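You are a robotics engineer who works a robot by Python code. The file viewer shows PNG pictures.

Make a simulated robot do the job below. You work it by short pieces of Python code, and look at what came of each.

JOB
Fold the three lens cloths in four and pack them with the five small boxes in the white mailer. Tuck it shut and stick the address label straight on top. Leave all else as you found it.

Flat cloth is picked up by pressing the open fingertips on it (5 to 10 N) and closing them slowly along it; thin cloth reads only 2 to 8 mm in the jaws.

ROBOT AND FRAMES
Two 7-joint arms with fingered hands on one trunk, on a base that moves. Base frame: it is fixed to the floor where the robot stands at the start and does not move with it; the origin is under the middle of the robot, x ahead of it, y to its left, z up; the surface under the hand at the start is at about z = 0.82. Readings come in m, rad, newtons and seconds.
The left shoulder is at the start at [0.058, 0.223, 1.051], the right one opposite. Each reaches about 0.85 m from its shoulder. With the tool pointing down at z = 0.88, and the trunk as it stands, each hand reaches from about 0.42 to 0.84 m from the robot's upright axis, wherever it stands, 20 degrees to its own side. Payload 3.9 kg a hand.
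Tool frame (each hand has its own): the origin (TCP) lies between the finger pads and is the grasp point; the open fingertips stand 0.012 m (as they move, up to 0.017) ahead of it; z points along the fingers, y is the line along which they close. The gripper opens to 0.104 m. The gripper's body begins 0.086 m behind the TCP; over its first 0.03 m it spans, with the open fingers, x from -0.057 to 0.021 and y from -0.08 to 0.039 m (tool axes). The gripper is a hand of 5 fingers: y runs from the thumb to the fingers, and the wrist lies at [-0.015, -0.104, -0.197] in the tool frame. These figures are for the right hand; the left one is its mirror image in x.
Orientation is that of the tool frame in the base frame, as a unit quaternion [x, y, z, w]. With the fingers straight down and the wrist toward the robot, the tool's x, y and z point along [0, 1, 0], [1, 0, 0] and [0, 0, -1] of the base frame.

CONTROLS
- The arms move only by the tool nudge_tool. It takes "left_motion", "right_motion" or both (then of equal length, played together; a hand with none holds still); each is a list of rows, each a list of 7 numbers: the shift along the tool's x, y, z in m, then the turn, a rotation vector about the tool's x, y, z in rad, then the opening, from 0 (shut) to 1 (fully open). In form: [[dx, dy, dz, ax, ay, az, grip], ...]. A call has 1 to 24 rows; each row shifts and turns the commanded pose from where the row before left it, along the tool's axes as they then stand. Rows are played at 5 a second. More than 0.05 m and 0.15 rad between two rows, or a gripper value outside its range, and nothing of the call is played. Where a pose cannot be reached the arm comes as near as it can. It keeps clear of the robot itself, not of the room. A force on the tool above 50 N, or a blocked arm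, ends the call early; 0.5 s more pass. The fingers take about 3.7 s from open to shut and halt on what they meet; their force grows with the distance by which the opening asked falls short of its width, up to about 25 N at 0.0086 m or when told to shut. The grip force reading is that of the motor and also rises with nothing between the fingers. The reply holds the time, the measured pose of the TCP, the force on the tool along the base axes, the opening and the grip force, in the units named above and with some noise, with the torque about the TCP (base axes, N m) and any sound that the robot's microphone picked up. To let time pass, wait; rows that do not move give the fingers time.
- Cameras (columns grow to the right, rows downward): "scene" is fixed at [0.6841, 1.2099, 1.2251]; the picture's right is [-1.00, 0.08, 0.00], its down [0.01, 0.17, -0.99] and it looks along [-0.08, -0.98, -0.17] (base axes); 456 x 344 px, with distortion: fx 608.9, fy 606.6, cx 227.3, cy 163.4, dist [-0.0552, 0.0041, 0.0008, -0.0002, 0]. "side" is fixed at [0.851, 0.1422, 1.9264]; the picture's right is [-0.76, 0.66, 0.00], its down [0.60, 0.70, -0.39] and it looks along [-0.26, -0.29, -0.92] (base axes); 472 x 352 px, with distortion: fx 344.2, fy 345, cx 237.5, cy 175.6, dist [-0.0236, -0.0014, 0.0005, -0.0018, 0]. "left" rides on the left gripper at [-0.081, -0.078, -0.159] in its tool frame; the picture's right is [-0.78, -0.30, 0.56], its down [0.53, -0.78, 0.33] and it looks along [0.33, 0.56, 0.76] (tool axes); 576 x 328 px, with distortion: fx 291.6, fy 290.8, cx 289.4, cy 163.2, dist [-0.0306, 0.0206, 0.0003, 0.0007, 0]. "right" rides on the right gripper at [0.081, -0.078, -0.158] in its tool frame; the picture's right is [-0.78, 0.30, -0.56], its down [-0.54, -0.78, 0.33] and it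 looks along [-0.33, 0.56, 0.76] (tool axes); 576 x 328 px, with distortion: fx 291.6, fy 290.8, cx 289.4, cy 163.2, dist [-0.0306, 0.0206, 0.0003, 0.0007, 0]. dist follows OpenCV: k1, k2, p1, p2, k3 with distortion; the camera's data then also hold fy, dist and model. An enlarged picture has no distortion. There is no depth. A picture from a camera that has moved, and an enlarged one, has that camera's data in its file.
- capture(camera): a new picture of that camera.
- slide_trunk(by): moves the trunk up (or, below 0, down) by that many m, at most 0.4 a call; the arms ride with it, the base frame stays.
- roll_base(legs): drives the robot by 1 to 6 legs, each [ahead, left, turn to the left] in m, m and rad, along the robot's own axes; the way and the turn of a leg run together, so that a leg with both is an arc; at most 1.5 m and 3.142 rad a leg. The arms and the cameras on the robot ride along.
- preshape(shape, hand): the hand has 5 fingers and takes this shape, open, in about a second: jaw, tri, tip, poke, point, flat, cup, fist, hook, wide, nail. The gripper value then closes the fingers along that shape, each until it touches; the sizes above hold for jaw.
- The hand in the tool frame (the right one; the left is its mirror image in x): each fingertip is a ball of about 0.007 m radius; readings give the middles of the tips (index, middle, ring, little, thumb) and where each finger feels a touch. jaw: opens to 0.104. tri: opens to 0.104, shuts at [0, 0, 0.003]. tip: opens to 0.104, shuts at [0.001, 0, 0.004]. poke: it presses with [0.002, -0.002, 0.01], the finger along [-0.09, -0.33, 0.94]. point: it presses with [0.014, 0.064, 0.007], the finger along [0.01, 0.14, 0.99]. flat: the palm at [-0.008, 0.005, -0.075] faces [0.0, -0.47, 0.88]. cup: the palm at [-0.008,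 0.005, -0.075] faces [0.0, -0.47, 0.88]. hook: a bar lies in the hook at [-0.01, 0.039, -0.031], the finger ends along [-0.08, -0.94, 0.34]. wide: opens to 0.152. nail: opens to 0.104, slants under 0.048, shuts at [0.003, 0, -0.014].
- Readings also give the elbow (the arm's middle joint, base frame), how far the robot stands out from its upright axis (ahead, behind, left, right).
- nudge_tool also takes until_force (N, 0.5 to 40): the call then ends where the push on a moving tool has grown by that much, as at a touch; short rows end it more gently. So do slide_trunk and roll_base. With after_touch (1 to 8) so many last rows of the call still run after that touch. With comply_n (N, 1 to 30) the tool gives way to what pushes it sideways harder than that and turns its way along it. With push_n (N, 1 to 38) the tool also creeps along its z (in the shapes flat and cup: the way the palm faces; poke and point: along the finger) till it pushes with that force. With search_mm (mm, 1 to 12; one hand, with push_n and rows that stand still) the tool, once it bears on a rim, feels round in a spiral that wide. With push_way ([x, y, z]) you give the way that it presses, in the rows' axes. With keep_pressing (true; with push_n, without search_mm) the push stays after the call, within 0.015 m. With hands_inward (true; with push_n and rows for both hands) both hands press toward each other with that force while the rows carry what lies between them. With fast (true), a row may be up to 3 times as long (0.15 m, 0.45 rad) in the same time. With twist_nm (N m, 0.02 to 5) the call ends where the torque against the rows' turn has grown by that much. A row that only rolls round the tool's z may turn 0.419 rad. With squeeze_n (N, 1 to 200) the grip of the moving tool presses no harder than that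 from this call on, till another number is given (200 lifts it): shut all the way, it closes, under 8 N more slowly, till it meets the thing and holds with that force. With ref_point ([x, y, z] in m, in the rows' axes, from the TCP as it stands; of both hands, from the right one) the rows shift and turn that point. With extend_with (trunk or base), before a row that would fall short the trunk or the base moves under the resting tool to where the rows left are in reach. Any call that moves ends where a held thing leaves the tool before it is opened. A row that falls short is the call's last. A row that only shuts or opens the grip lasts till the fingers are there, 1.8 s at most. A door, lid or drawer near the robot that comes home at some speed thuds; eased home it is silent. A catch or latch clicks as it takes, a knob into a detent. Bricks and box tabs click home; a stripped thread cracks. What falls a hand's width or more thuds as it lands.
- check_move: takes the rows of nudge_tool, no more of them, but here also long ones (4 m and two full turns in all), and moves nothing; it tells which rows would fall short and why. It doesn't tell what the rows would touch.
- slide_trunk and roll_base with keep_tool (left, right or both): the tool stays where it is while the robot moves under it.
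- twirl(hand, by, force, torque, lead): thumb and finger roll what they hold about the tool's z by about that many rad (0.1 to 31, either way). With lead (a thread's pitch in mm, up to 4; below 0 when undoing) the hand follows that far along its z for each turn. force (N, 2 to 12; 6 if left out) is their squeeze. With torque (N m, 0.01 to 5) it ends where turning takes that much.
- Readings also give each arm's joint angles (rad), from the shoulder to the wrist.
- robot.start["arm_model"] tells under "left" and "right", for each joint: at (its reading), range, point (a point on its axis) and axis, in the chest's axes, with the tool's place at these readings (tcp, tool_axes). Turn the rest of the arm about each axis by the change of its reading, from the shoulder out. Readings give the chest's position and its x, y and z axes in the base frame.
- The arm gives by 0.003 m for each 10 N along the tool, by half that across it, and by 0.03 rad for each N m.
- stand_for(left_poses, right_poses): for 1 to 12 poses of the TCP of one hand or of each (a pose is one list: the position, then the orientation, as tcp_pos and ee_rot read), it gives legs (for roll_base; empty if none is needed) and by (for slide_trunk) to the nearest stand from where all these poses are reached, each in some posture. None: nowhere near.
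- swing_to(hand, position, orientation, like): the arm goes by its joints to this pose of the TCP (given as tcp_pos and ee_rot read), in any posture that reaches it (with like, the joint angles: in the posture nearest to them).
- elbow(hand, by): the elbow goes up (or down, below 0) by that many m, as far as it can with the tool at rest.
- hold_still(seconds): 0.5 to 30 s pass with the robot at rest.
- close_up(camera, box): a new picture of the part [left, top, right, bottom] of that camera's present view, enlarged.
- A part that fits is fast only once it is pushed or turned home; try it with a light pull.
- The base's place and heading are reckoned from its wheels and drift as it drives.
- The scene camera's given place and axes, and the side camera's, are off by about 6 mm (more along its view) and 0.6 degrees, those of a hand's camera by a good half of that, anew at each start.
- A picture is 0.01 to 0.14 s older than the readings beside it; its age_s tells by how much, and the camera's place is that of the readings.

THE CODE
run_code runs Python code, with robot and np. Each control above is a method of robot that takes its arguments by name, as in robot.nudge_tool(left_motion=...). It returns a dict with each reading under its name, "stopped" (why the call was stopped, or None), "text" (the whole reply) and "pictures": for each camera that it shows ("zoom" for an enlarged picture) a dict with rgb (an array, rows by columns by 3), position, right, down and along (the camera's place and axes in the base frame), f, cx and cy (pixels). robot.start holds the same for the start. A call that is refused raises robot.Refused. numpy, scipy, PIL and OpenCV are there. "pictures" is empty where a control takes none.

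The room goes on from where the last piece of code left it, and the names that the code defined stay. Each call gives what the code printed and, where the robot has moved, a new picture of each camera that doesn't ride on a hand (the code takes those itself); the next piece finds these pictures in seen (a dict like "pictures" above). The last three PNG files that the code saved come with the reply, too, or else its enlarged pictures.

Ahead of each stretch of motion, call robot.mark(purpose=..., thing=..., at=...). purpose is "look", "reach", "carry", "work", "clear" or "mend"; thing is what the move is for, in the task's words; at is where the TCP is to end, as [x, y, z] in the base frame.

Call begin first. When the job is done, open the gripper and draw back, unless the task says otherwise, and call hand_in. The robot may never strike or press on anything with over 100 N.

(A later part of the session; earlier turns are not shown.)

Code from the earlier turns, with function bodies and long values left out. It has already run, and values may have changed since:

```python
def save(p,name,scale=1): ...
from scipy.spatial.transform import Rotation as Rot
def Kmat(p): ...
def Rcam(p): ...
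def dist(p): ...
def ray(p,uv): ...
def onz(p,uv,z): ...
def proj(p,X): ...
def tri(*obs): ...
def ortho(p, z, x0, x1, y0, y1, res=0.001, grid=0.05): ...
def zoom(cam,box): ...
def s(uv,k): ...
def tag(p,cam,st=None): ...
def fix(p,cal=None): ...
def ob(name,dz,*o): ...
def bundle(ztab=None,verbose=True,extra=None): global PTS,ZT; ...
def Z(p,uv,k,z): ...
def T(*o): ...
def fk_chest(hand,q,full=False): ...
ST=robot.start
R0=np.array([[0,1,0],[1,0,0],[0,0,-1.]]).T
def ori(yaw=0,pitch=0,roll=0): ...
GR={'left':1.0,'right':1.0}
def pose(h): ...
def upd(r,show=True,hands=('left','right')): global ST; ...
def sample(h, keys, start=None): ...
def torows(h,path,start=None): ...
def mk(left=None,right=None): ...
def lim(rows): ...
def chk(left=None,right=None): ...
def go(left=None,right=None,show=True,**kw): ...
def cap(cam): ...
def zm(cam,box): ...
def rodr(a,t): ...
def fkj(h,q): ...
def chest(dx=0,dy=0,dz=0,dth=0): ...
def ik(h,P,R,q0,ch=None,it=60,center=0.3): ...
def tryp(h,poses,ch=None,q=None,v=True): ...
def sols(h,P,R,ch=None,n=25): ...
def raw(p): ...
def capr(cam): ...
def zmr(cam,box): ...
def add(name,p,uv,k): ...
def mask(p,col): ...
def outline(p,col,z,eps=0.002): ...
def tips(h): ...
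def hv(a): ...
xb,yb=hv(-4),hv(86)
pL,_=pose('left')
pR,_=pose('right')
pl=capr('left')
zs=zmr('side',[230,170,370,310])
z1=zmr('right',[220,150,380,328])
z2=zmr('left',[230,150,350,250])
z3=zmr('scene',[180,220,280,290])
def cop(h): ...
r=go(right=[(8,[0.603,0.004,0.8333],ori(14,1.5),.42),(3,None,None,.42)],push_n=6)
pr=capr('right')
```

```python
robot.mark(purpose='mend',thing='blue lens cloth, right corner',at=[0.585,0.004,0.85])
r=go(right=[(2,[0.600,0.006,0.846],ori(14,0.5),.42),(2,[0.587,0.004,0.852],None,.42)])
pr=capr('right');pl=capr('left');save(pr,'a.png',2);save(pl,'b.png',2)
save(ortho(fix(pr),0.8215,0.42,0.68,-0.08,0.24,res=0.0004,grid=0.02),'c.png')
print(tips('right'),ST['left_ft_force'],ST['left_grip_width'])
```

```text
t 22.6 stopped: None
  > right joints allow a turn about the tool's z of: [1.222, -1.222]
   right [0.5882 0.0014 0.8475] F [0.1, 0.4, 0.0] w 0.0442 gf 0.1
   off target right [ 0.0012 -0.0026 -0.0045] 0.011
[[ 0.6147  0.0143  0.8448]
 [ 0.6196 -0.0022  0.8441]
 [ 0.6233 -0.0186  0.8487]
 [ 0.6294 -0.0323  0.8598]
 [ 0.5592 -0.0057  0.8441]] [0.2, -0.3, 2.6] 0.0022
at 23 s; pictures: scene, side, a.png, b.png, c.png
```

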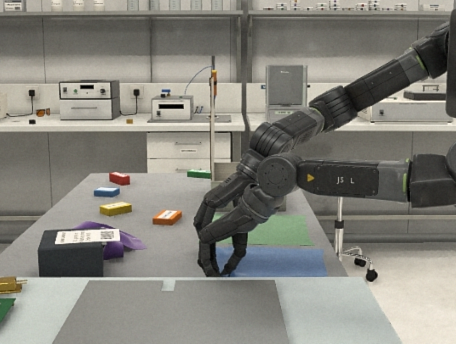

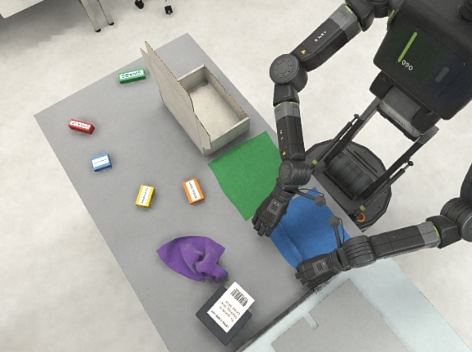

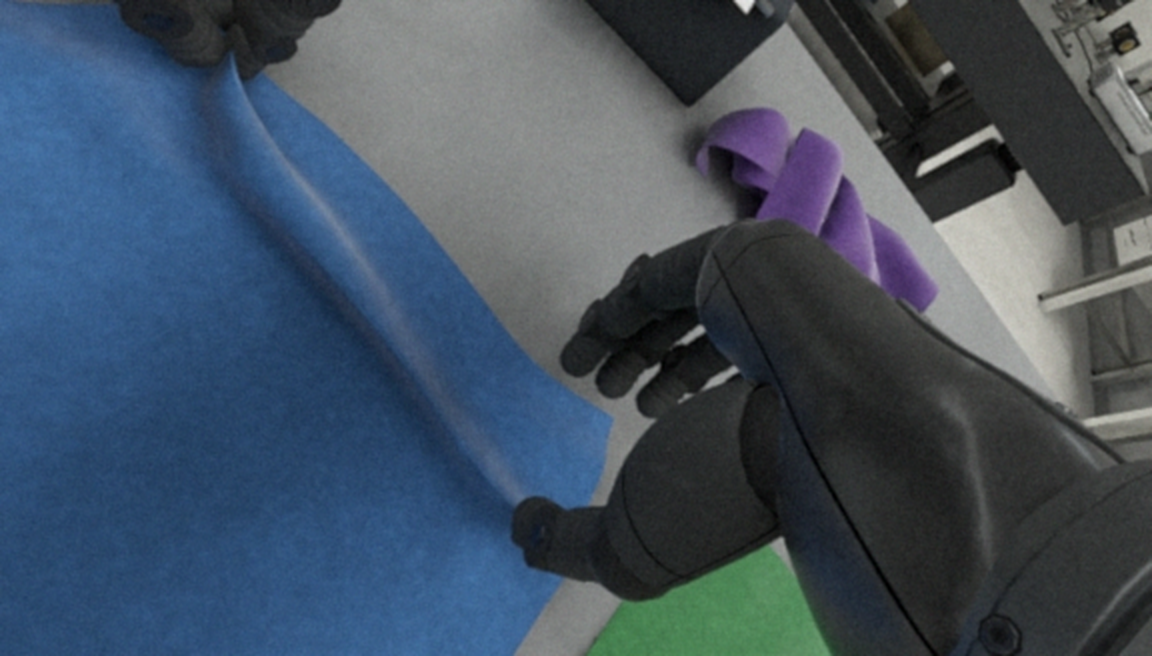

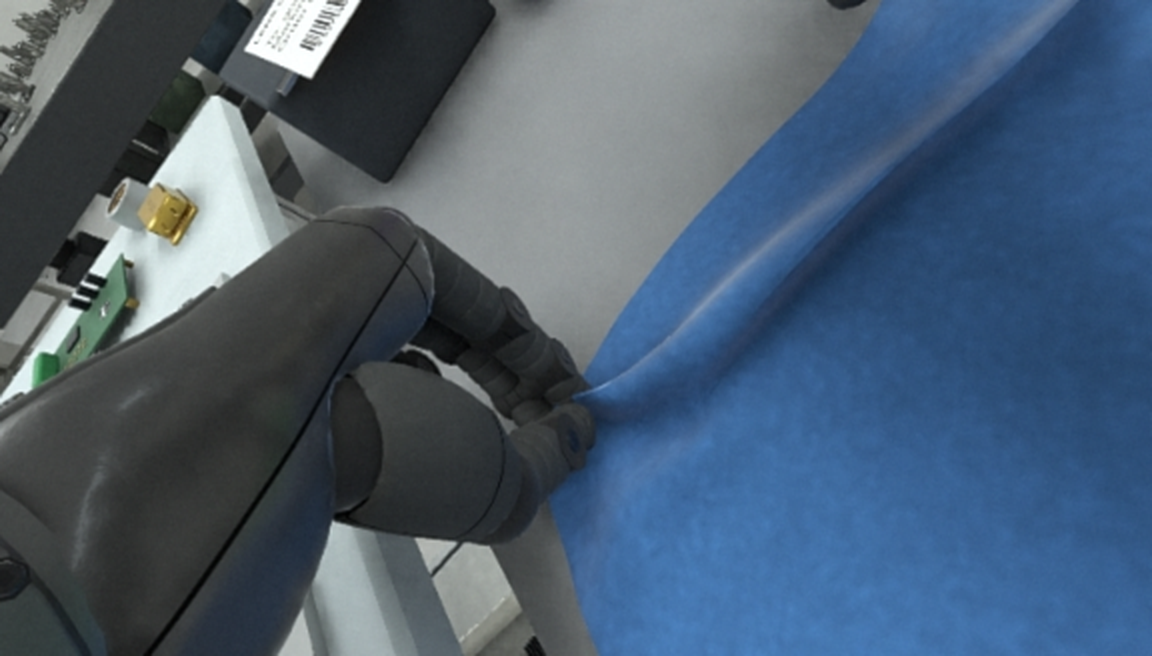

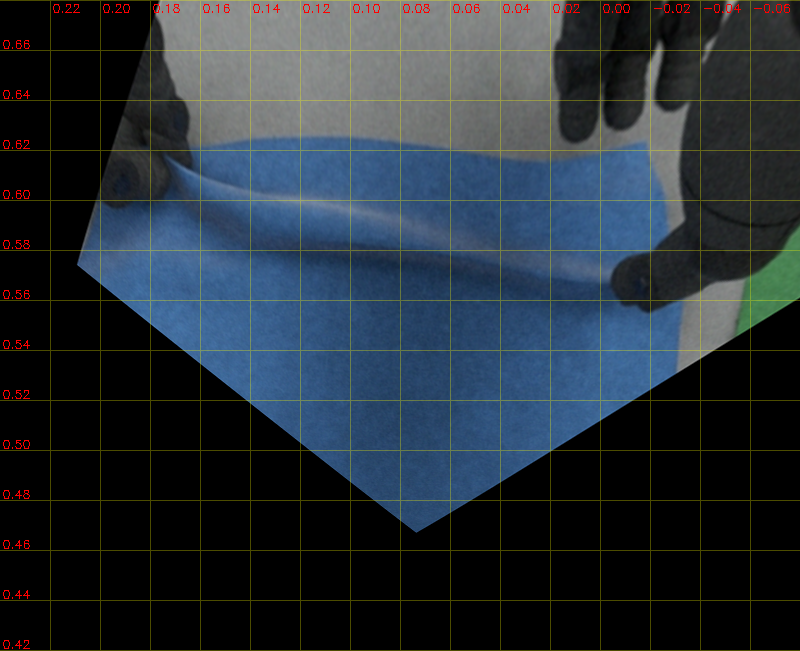

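```python
def ypr(R):
    a=Rot.from_matrix(R@R0.T).as_euler('ZYX',degrees=True); return np.round([a[0],-a[1],a[2]],2)
print(ypr(pose('right')[1]),ypr(pose('left')[1]))
robot.mark(purpose='mend',thing='blue lens cloth, pinch right corner again',at=[0.575,0.017,0.832])
r=go(right=[(3,[0.591,0.016,0.838],ori(12,0.5),.40),(3,[0.591,0.016,0.833],None,.40)],show=False)
r=go(right=[(4,None,None,.40)],push_n=8)
print(ypr(pose('right')[1]),tips('right'),cop('right'))
p,_=pose('right')
r=go(right=[(6,p-0.011*hv(6),None,.17),(2,None,None,.17)],push_n=8)
print(ypr(pose('right')[1]),tips('right'),cop('right'))
pr=capr('right');save(pr,'a.png',2)
```

```text
[14.13  1.13 -0.14] [-22.18   0.73   0.06]
t 25.3 stopped: None
  > right joints allow a turn about the tool's z of: [1.047, -1.047]
   right [0.5907 0.0165 0.8322] F [-0.3, -0.8, 7.5] w 0.0427 gf 0.0
[12.09  0.34  0.13] [[ 0.6174  0.0282  0.8286]
 [ 0.6206  0.0119  0.8279]
 [ 0.6234 -0.0049  0.8323]
 [ 0.6293 -0.0178  0.8432]
 [ 0.5627  0.0107  0.8289]] [ 0.0028 -0.0262  0.0119]
t 27.5 stopped: None
  > right_touch: [-, -, -, -, [0.0043, -0.0115, 0.0105]]
  > right joints allow a turn about the tool's z of: [1.047, -1.222]
   right [0.5817 0.0159 0.8309] F [0.9, 0.0, 9.6] w 0.016 gf 1.5
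   off target right [ 0.0019  0.0005 -0.0013] 0.012
[12.18  1.    0.22] [[ 0.5917  0.0233  0.8282]
 [ 0.596   0.0086  0.8282]
 [ 0.5963 -0.0096  0.831 ]
 [ 0.6016 -0.0232  0.8422]
 [ 0.5719  0.0149  0.8304]] [ 0.0012 -0.0011  0.012 ]
at 27 s; pictures: scene, side, a.png
```

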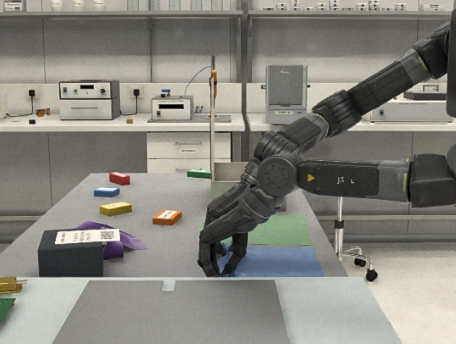

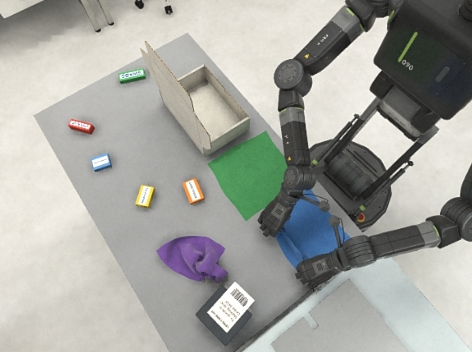

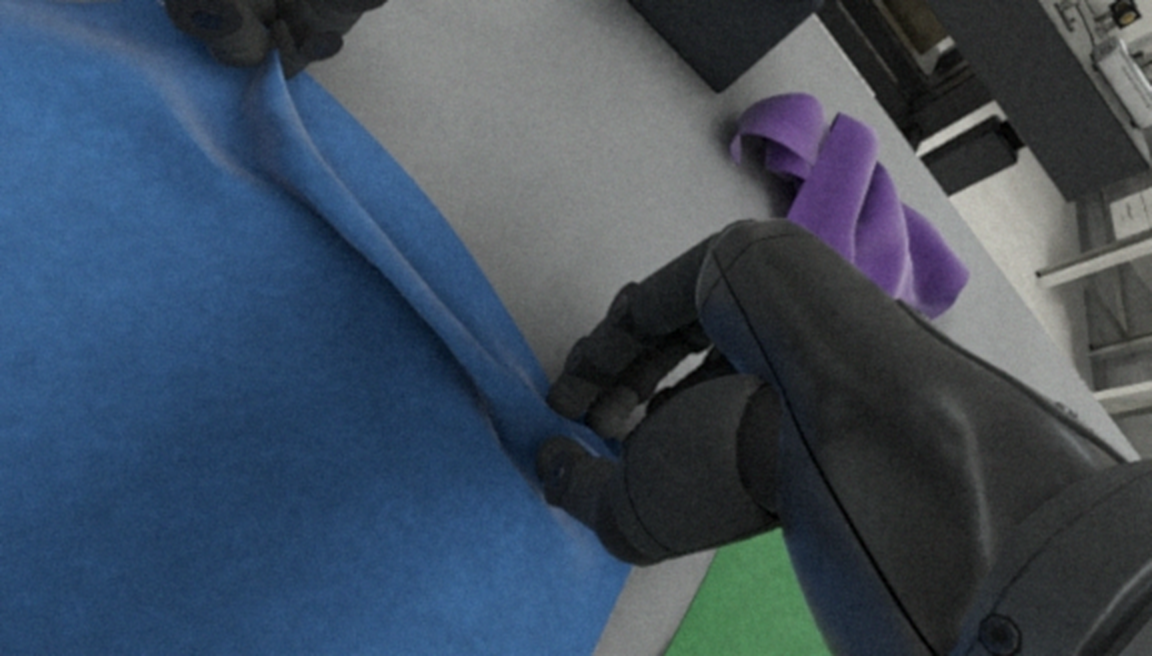

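```python
z1=zmr('right',[230,170,350,290]);save(z1,'a.png',1.6)
z3=zmr('scene',[190,225,260,280]);save(z3,'b.png',2)
z2=zmr('left',[380,0,576,110]);save(z2,'c.png',1.6)
print(ST['right_fingertips'])
```

```text
[[0.0051, 0.0113, 0.0029], [-0.0102, 0.0124, 0.0029], [-0.028, 0.0089, -0.0001], [-0.0424, 0.0114, -0.0113], [0.0011, -0.0098, 0.0003]]
at 27 s; pictures: a.png, b.png, c.png
```

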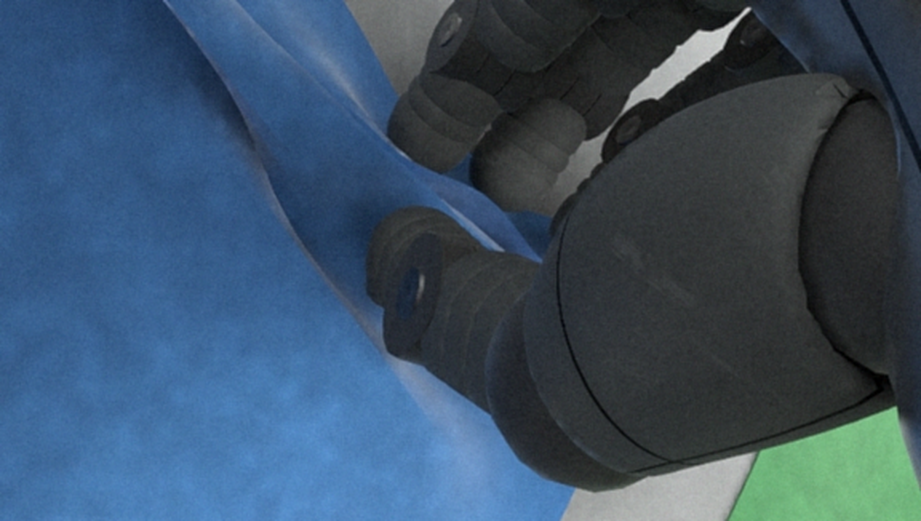

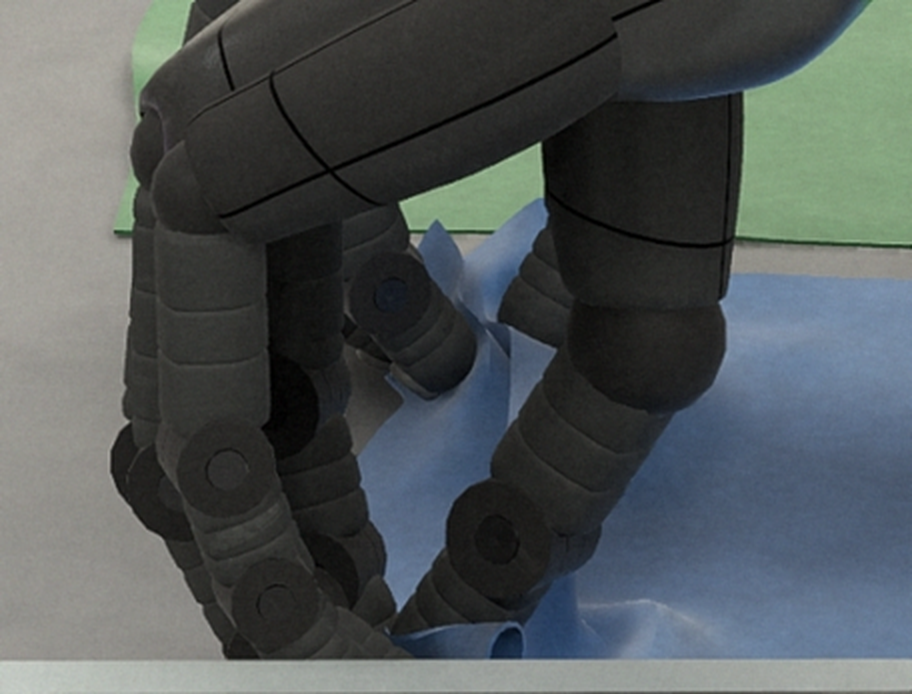

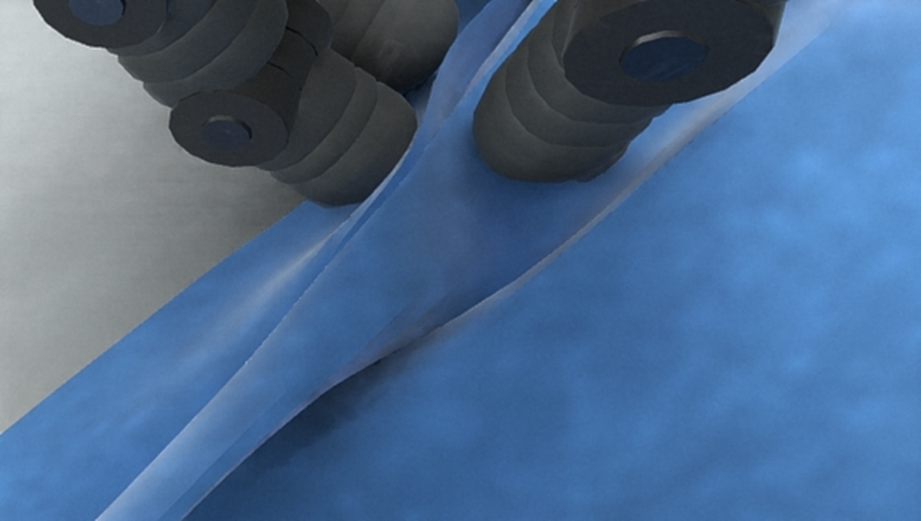

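```python
r=go(right=[(4,None,None,0),(3,None,None,0)],push_n=7,squeeze_n=14)
print(ST['right_fingertips'],ST.get('right_touch'))
z1=zmr('right',[230,170,350,290]);save(z1,'a.png',1.6)
z2=zmr('left',[380,0,576,110]);save(z2,'c.png',1.6)
```

```text
t 29.0 stopped: None
  > right joints allow a turn about the tool's z of: [1.047, -1.222]
   right [0.581  0.0154 0.8311] F [0.7, -0.6, 7.7] w 0.0085 gf 14.5
[[0.0064, 0.0099, 0.0029], [-0.011, 0.009, 0.0026], [-0.0286, 0.0061, 0.0008], [-0.0428, 0.0095, -0.0127], [0.0004, -0.0046, 0.0004]] [None, None, None, None, [0.0043, -0.0115, 0.0105]]
at 29 s; pictures: scene, side, a.png, c.png
```

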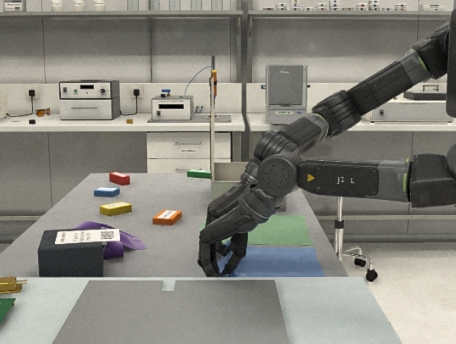

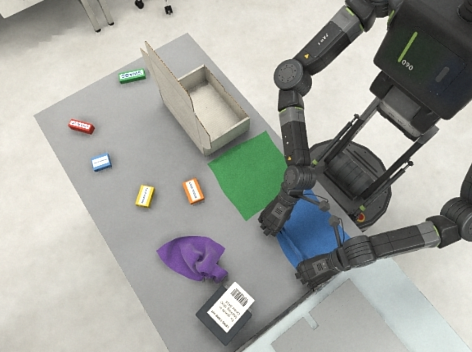

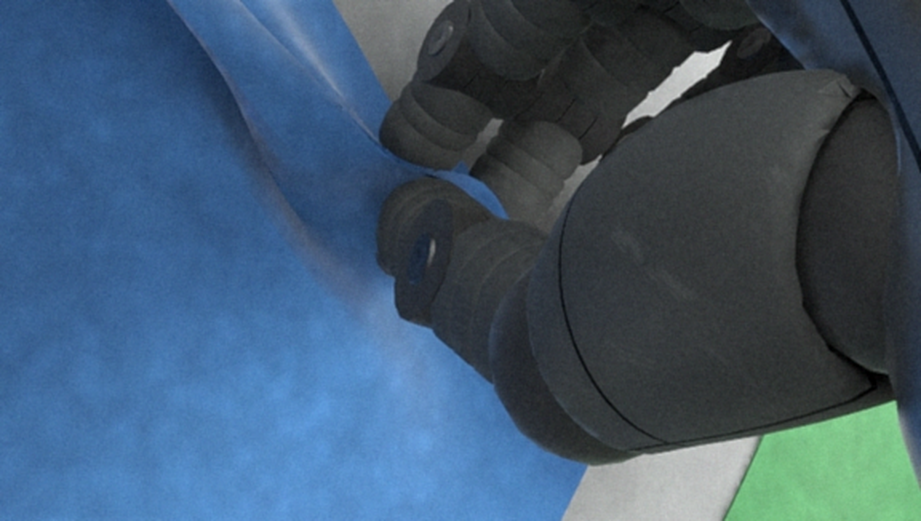

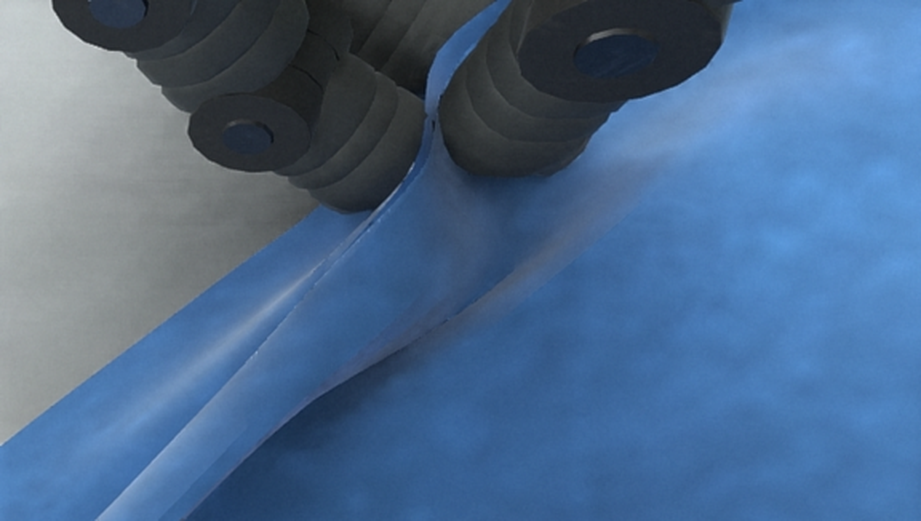

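```python
robot.mark(purpose='work',thing='blue lens cloth, first fold',at=[0.425,0.023,0.84])
go(left=[(3,[0.592,0.177,0.865],ori(-22,3),0),(4,[0.545,0.182,0.905],ori(-22,10),0),(4,[0.485,0.186,0.885],ori(-22,18),0)],
   right=[(3,[0.574,0.015,0.865],ori(13,3),0),(4,[0.528,0.017,0.905],ori(14,10),0),(4,[0.467,0.021,0.885],ori(14,18),0)])
pr=capr('right');pl=capr('left');save(np.vstack([pr['rgb'],pl['rgb']]),'a.png',1.7)
zs=zmr('side',[230,170,370,310]);save(zs,'b.png',2)
z3=zmr('scene',[190,190,350,290]);save(z3,'c.png',2.2)
```

```text
t 31.9 stopped: None
  > left joints allow a turn about the tool's z of: [3.665, -2.094]
  > right joints allow a turn about the tool's z of: [1.396, -1.396]
   left [0.485  0.1857 0.8845] F [0.1, -0.7, 0.2] w 0.0022 gf 24.9
   right [0.4661 0.0211 0.8821] F [0.0, 0.8, 0.1] w 0.0074 gf 13.7
   off target right [-0.0009  0.0001 -0.0029] 0.015
at 32 s; pictures: scene, side, a.png, b.png, c.png
```

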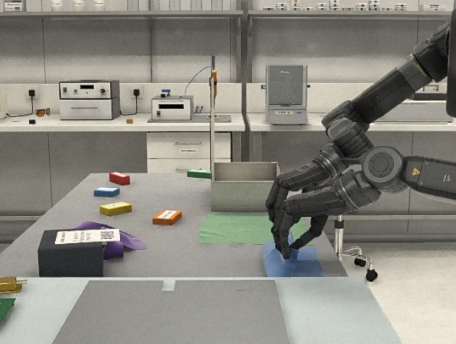

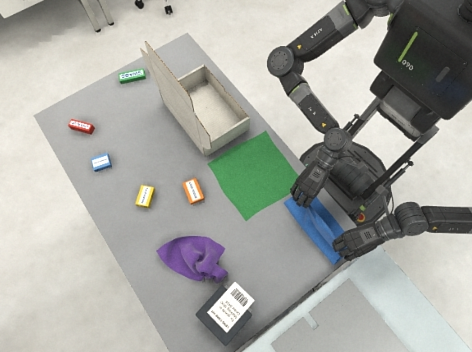

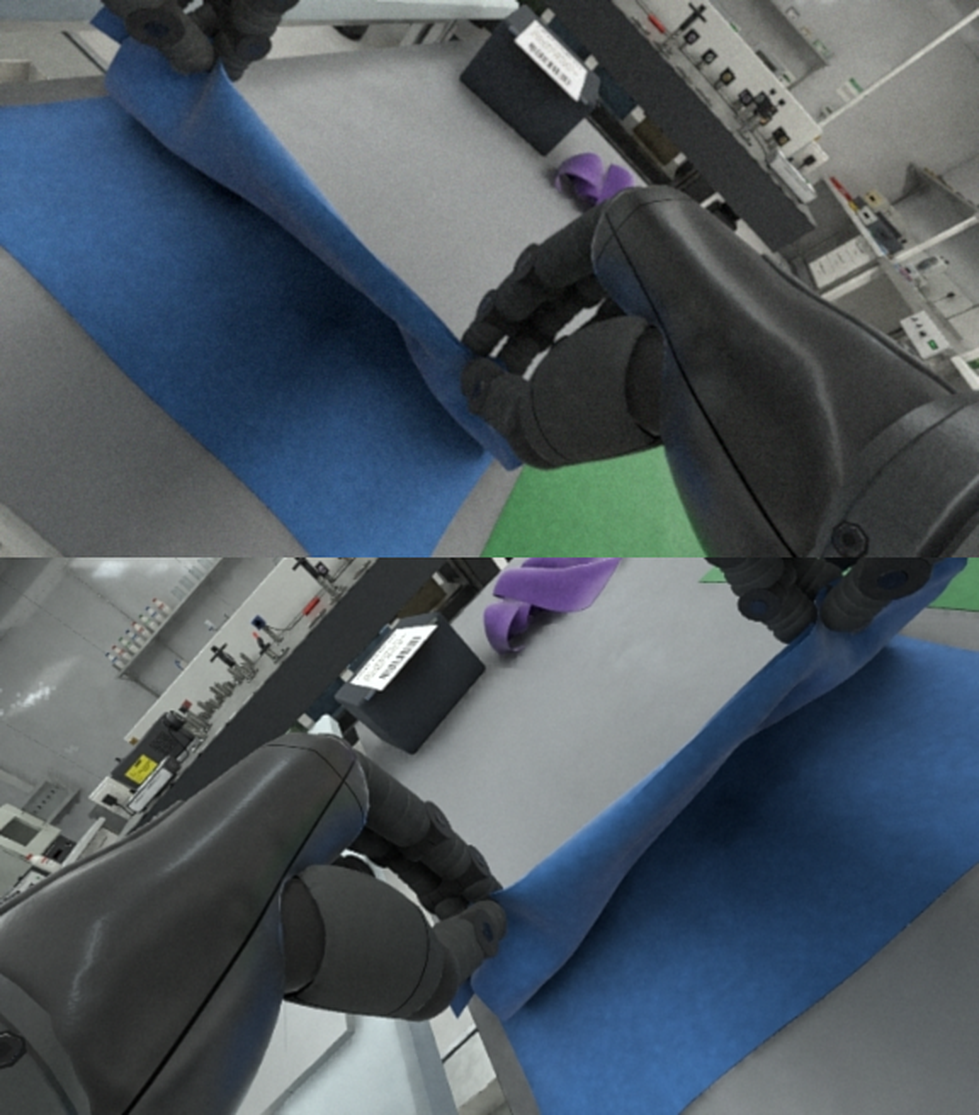

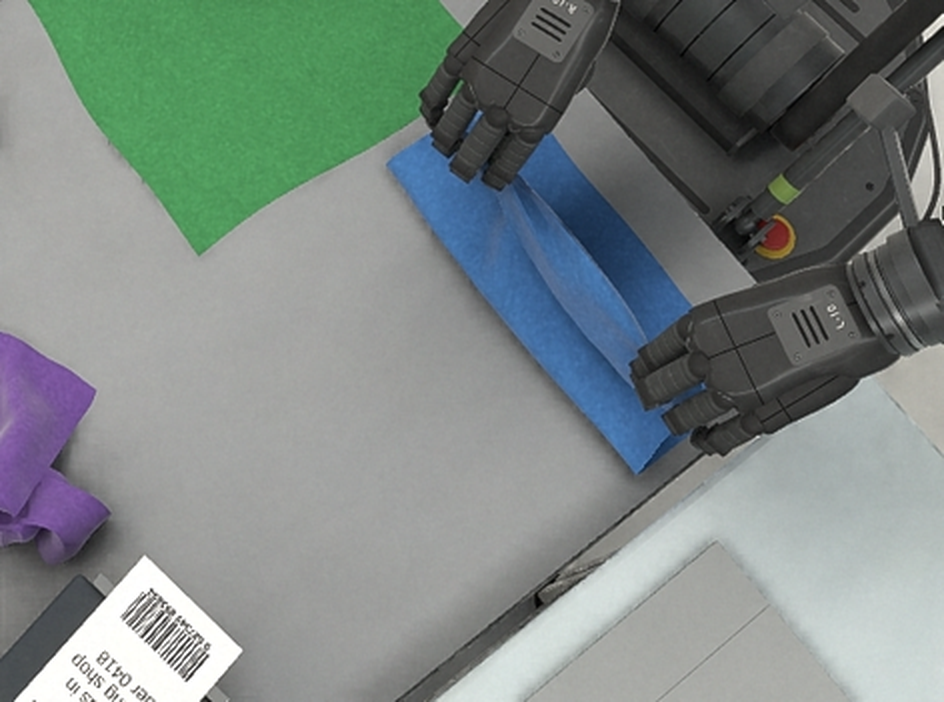

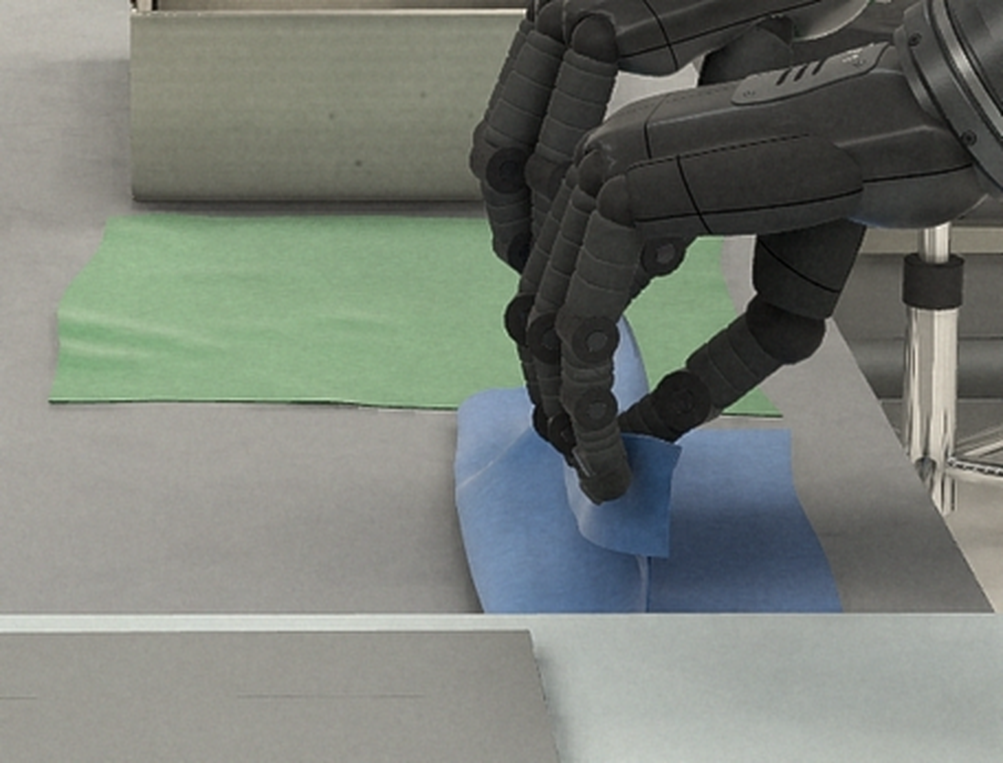

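```python
save(np.hstack([ortho(fix(pr),0.8215,0.35,0.6,-0.06,0.27,res=0.0006,grid=0.02),ortho(fix(pl),0.8215,0.35,0.6,-0.06,0.27,res=0.0006,grid=0.02)]),'a.png')
save(ortho(fix(zs),0.8215,0.35,0.6,-0.06,0.27,res=0.0004,grid=0.02),'b.png')
zs2=zmr('side',[280,190,365,275]);save(zs2,'c.png',2.2)
```

```text
at 32 s; pictures: a.png, b.png, c.png
```

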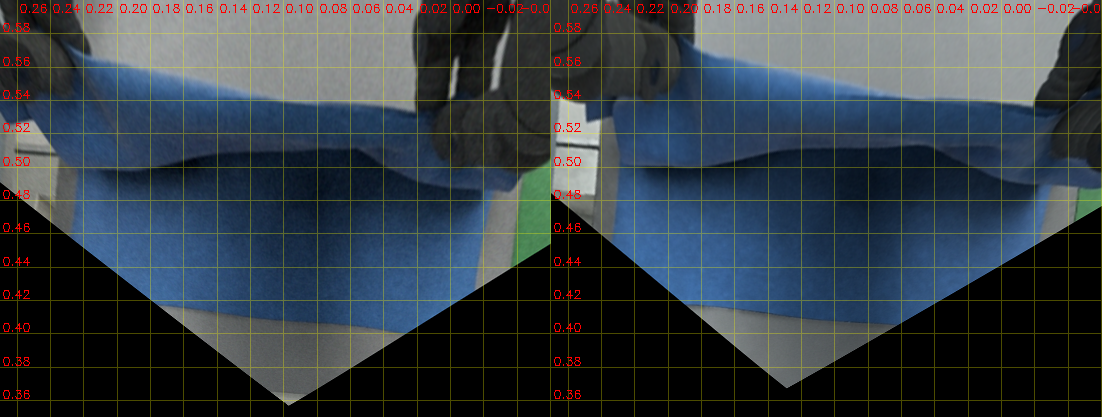

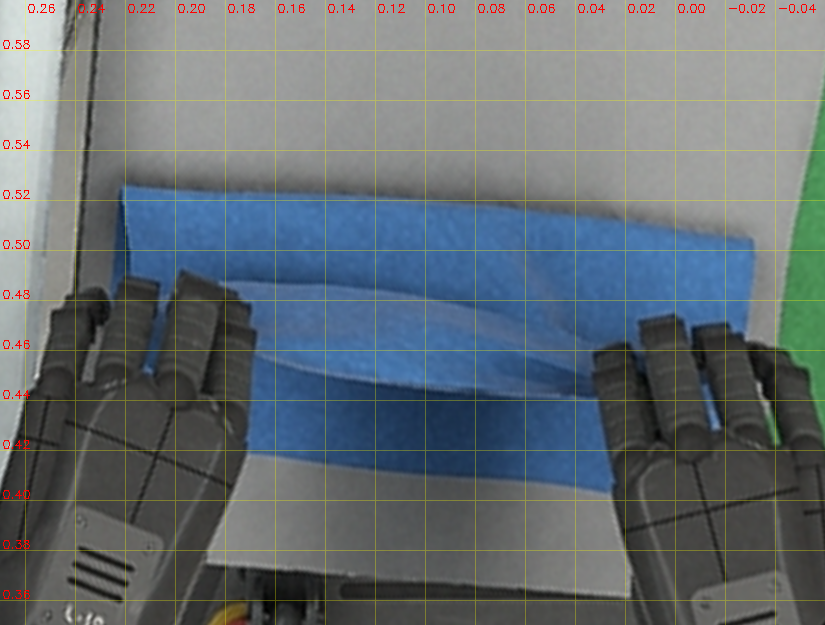

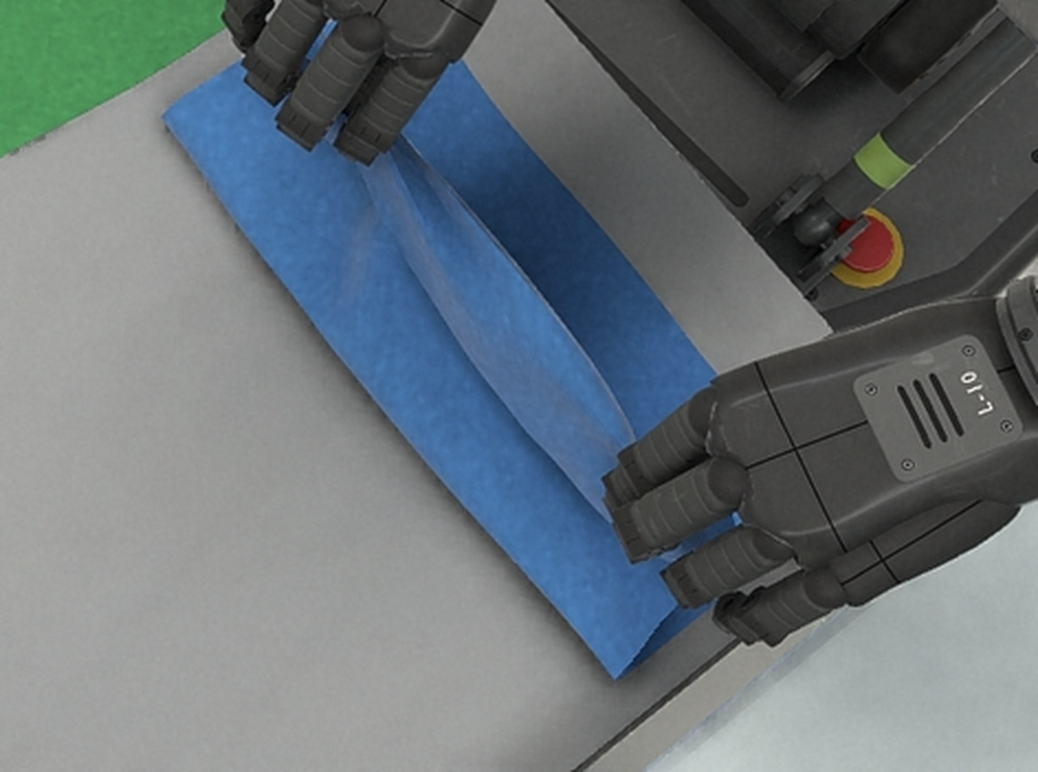

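```python
robot.mark(purpose='work',thing='blue lens cloth, lay the first fold',at=[0.435,0.022,0.845])
go(left=[(4,[0.459,0.188,0.846],ori(-22,28),0)],right=[(4,[0.436,0.023,0.849],ori(14,28),0)],show=False)
robot.mark(purpose='clear',thing='blue lens cloth',at=[0.41,0.02,0.89])
go(left=[(4,[0.448,0.189,0.855],None,.3),(4,[0.425,0.192,0.885],None,.4)],right=[(4,[0.425,0.024,0.858],None,.3),(4,[0.402,0.022,0.888],None,.4)])
pr=capr('right');pl=capr('left');save(np.vstack([pr['rgb'],pl['rgb']]),'a.png',1.7)
zs=zmr('side',[280,190,365,275]);save(zs,'b.png',2)
z3=zmr('scene',[230,210,350,290]);save(z3,'c.png',2.2)
```

```text
t 35.8 stopped: None
  > left joints allow a turn about the tool's z of: [0.524, -1.222]
  > right joints allow a turn about the tool's z of: [1.396, -1.92]
   left [0.4251 0.1925 0.8842] F [0.1, 0.1, -0.2] w 0.0405 gf 0.0
   right [0.4024 0.0217 0.8878] F [-0.6, 0.1, 0.5] w 0.0403 gf 0.1
at 36 s; pictures: scene, side, a.png, b.png, c.png
```

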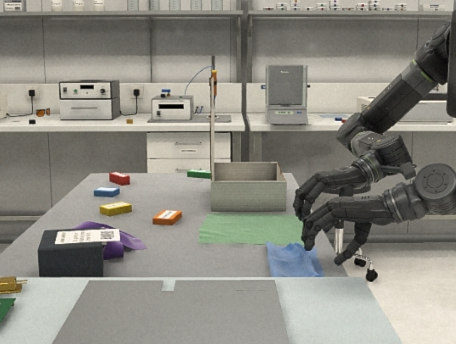

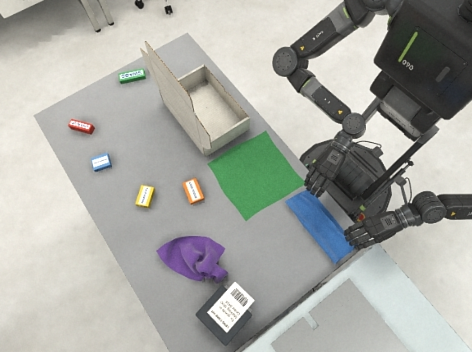

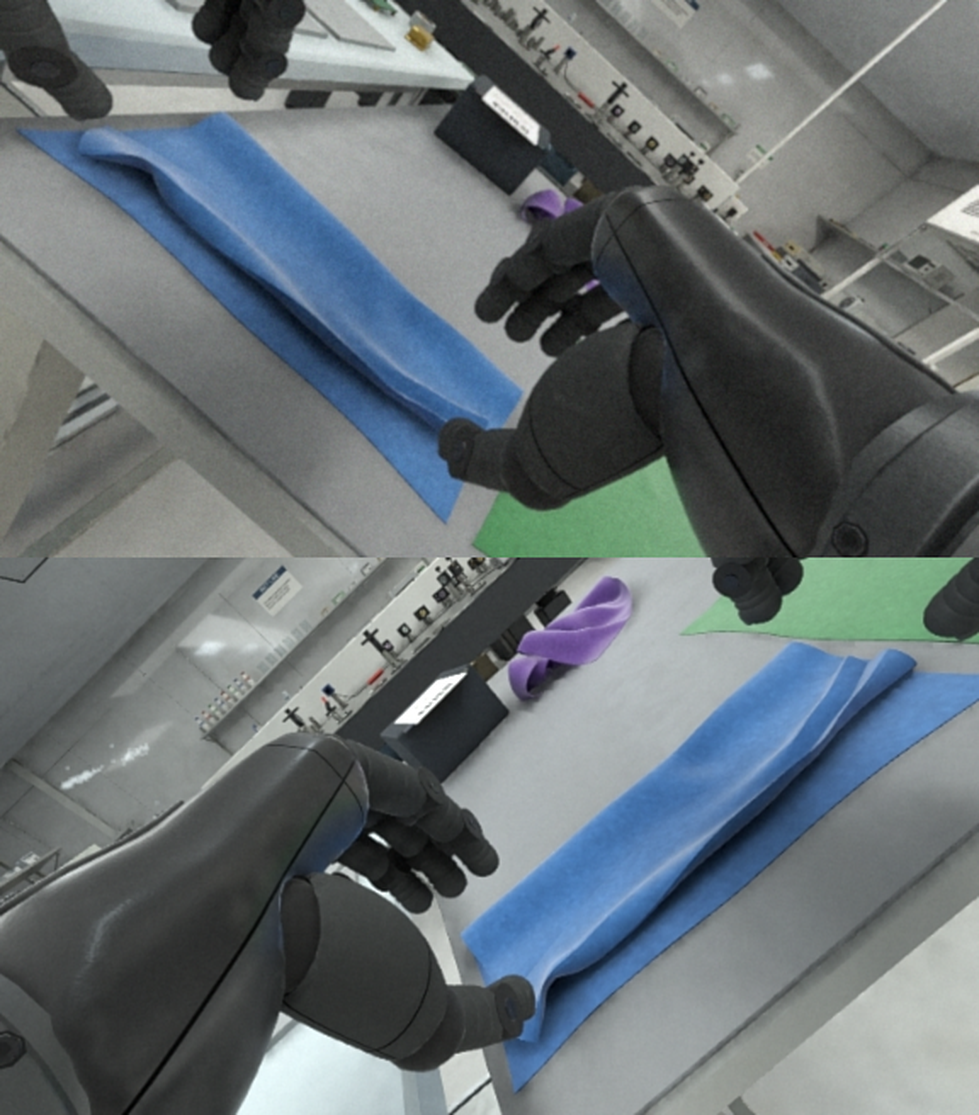

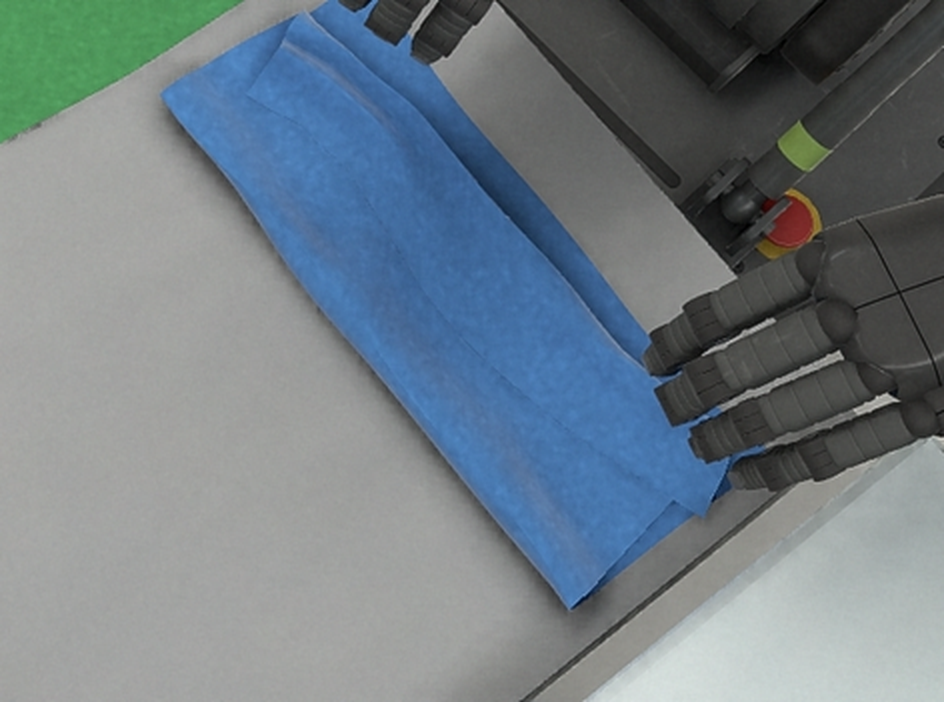

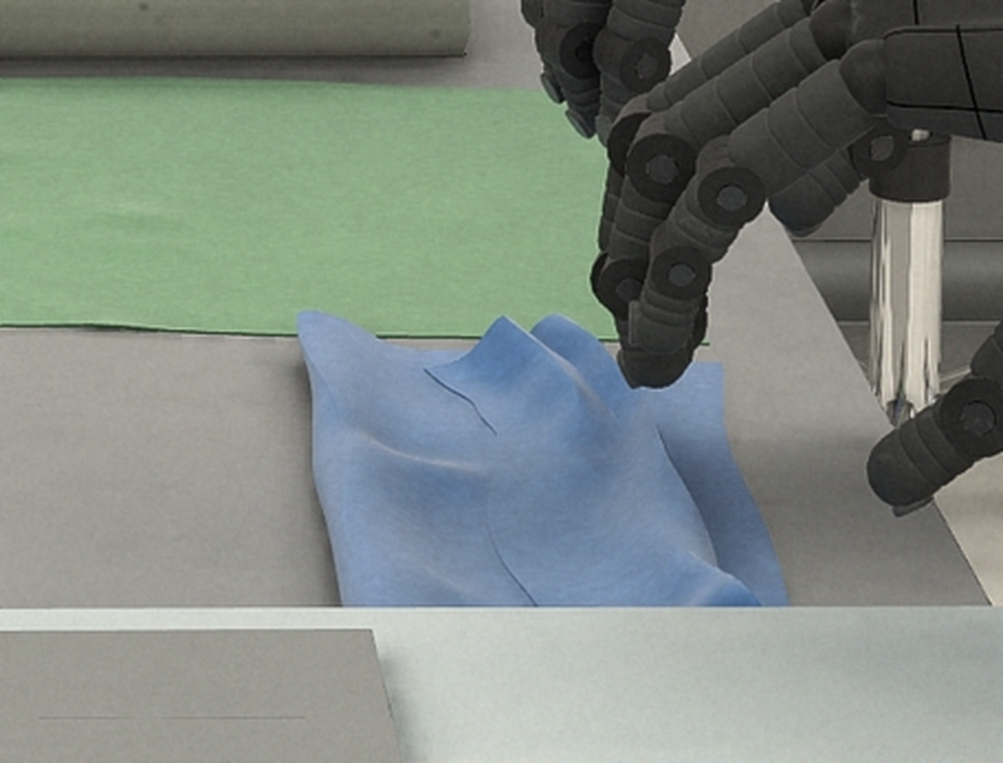

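```python
save(ortho(fix(zs),0.828,0.36,0.56,-0.06,0.27,res=0.0003,grid=0.02),'a.png')
z1=zmr('left',[280,30,576,200]);save(z1,'b.png',1.8)
z2=zmr('right',[0,40,240,190]);save(z2,'c.png',1.8)
```

```text
at 36 s; pictures: a.png, b.png, c.png
```

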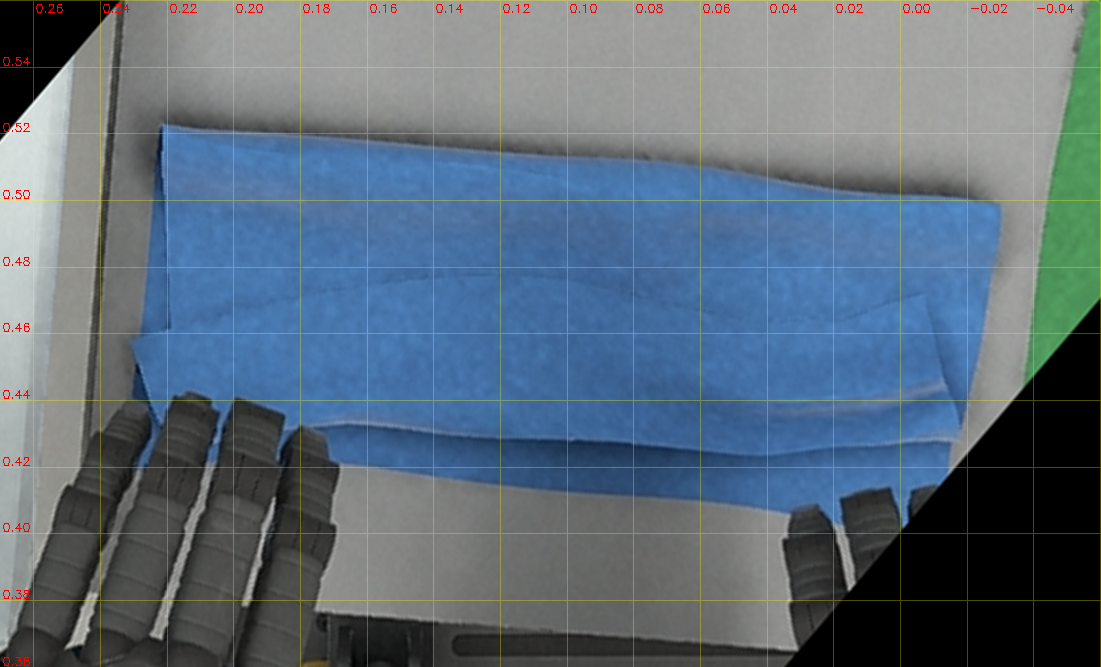

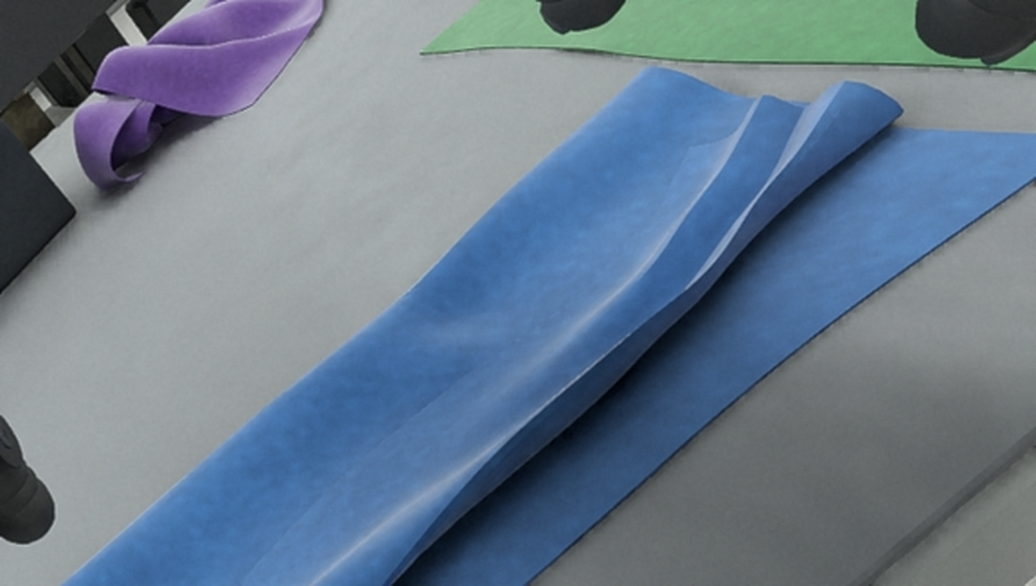

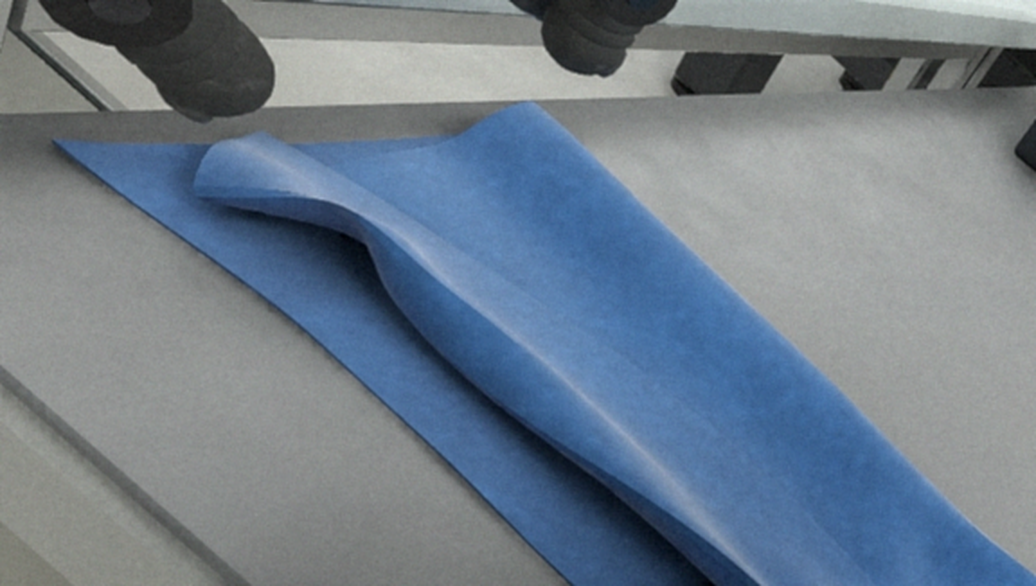

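```python
robot.mark(purpose='mend',thing='blue lens cloth, smooth out the hem',at=[0.475,0.03,0.836])
RL,RR=ori(-28,0.5),ori(20,0.5)
L=[(6,[0.478,0.175,0.862],RL,.13),(3,[0.481,0.172,0.8365],None,.13)];Rr=[(6,[0.467,0.029,0.862],RR,.11),(3,[0.470,0.031,0.8365],None,.11)]
go(left=L,right=Rr)
print(tips('left'),tips('right'))
pr=capr('right');pl=capr('left');save(np.vstack([pr['rgb'],pl['rgb']]),'a.png',1.7)
```

```text
t 38.8 stopped: None
  > left joints allow a turn about the tool's z of: [2.967, -2.269]
  > right joints allow a turn about the tool's z of: [1.745, -2.269]
   left [0.4815 0.1723 0.8369] F [-0.1, 0.2, 0.3] w 0.013 gf 0.0
   right [0.4712 0.0301 0.837 ] F [0.0, -0.1, 0.3] w 0.0119 gf 0.1
[[0.4901 0.1608 0.8329]
 [0.4991 0.1748 0.8332]
 [0.5071 0.1892 0.8373]
 [0.5163 0.2027 0.8488]
 [0.4685 0.1791 0.8337]] [[ 0.4816  0.0399  0.8333]
 [ 0.4872  0.0245  0.8333]
 [ 0.4927  0.0086  0.8374]
 [ 0.4997 -0.0052  0.8488]
 [ 0.4575  0.0251  0.834 ]]
at 39 s; pictures: scene, side, a.png
```

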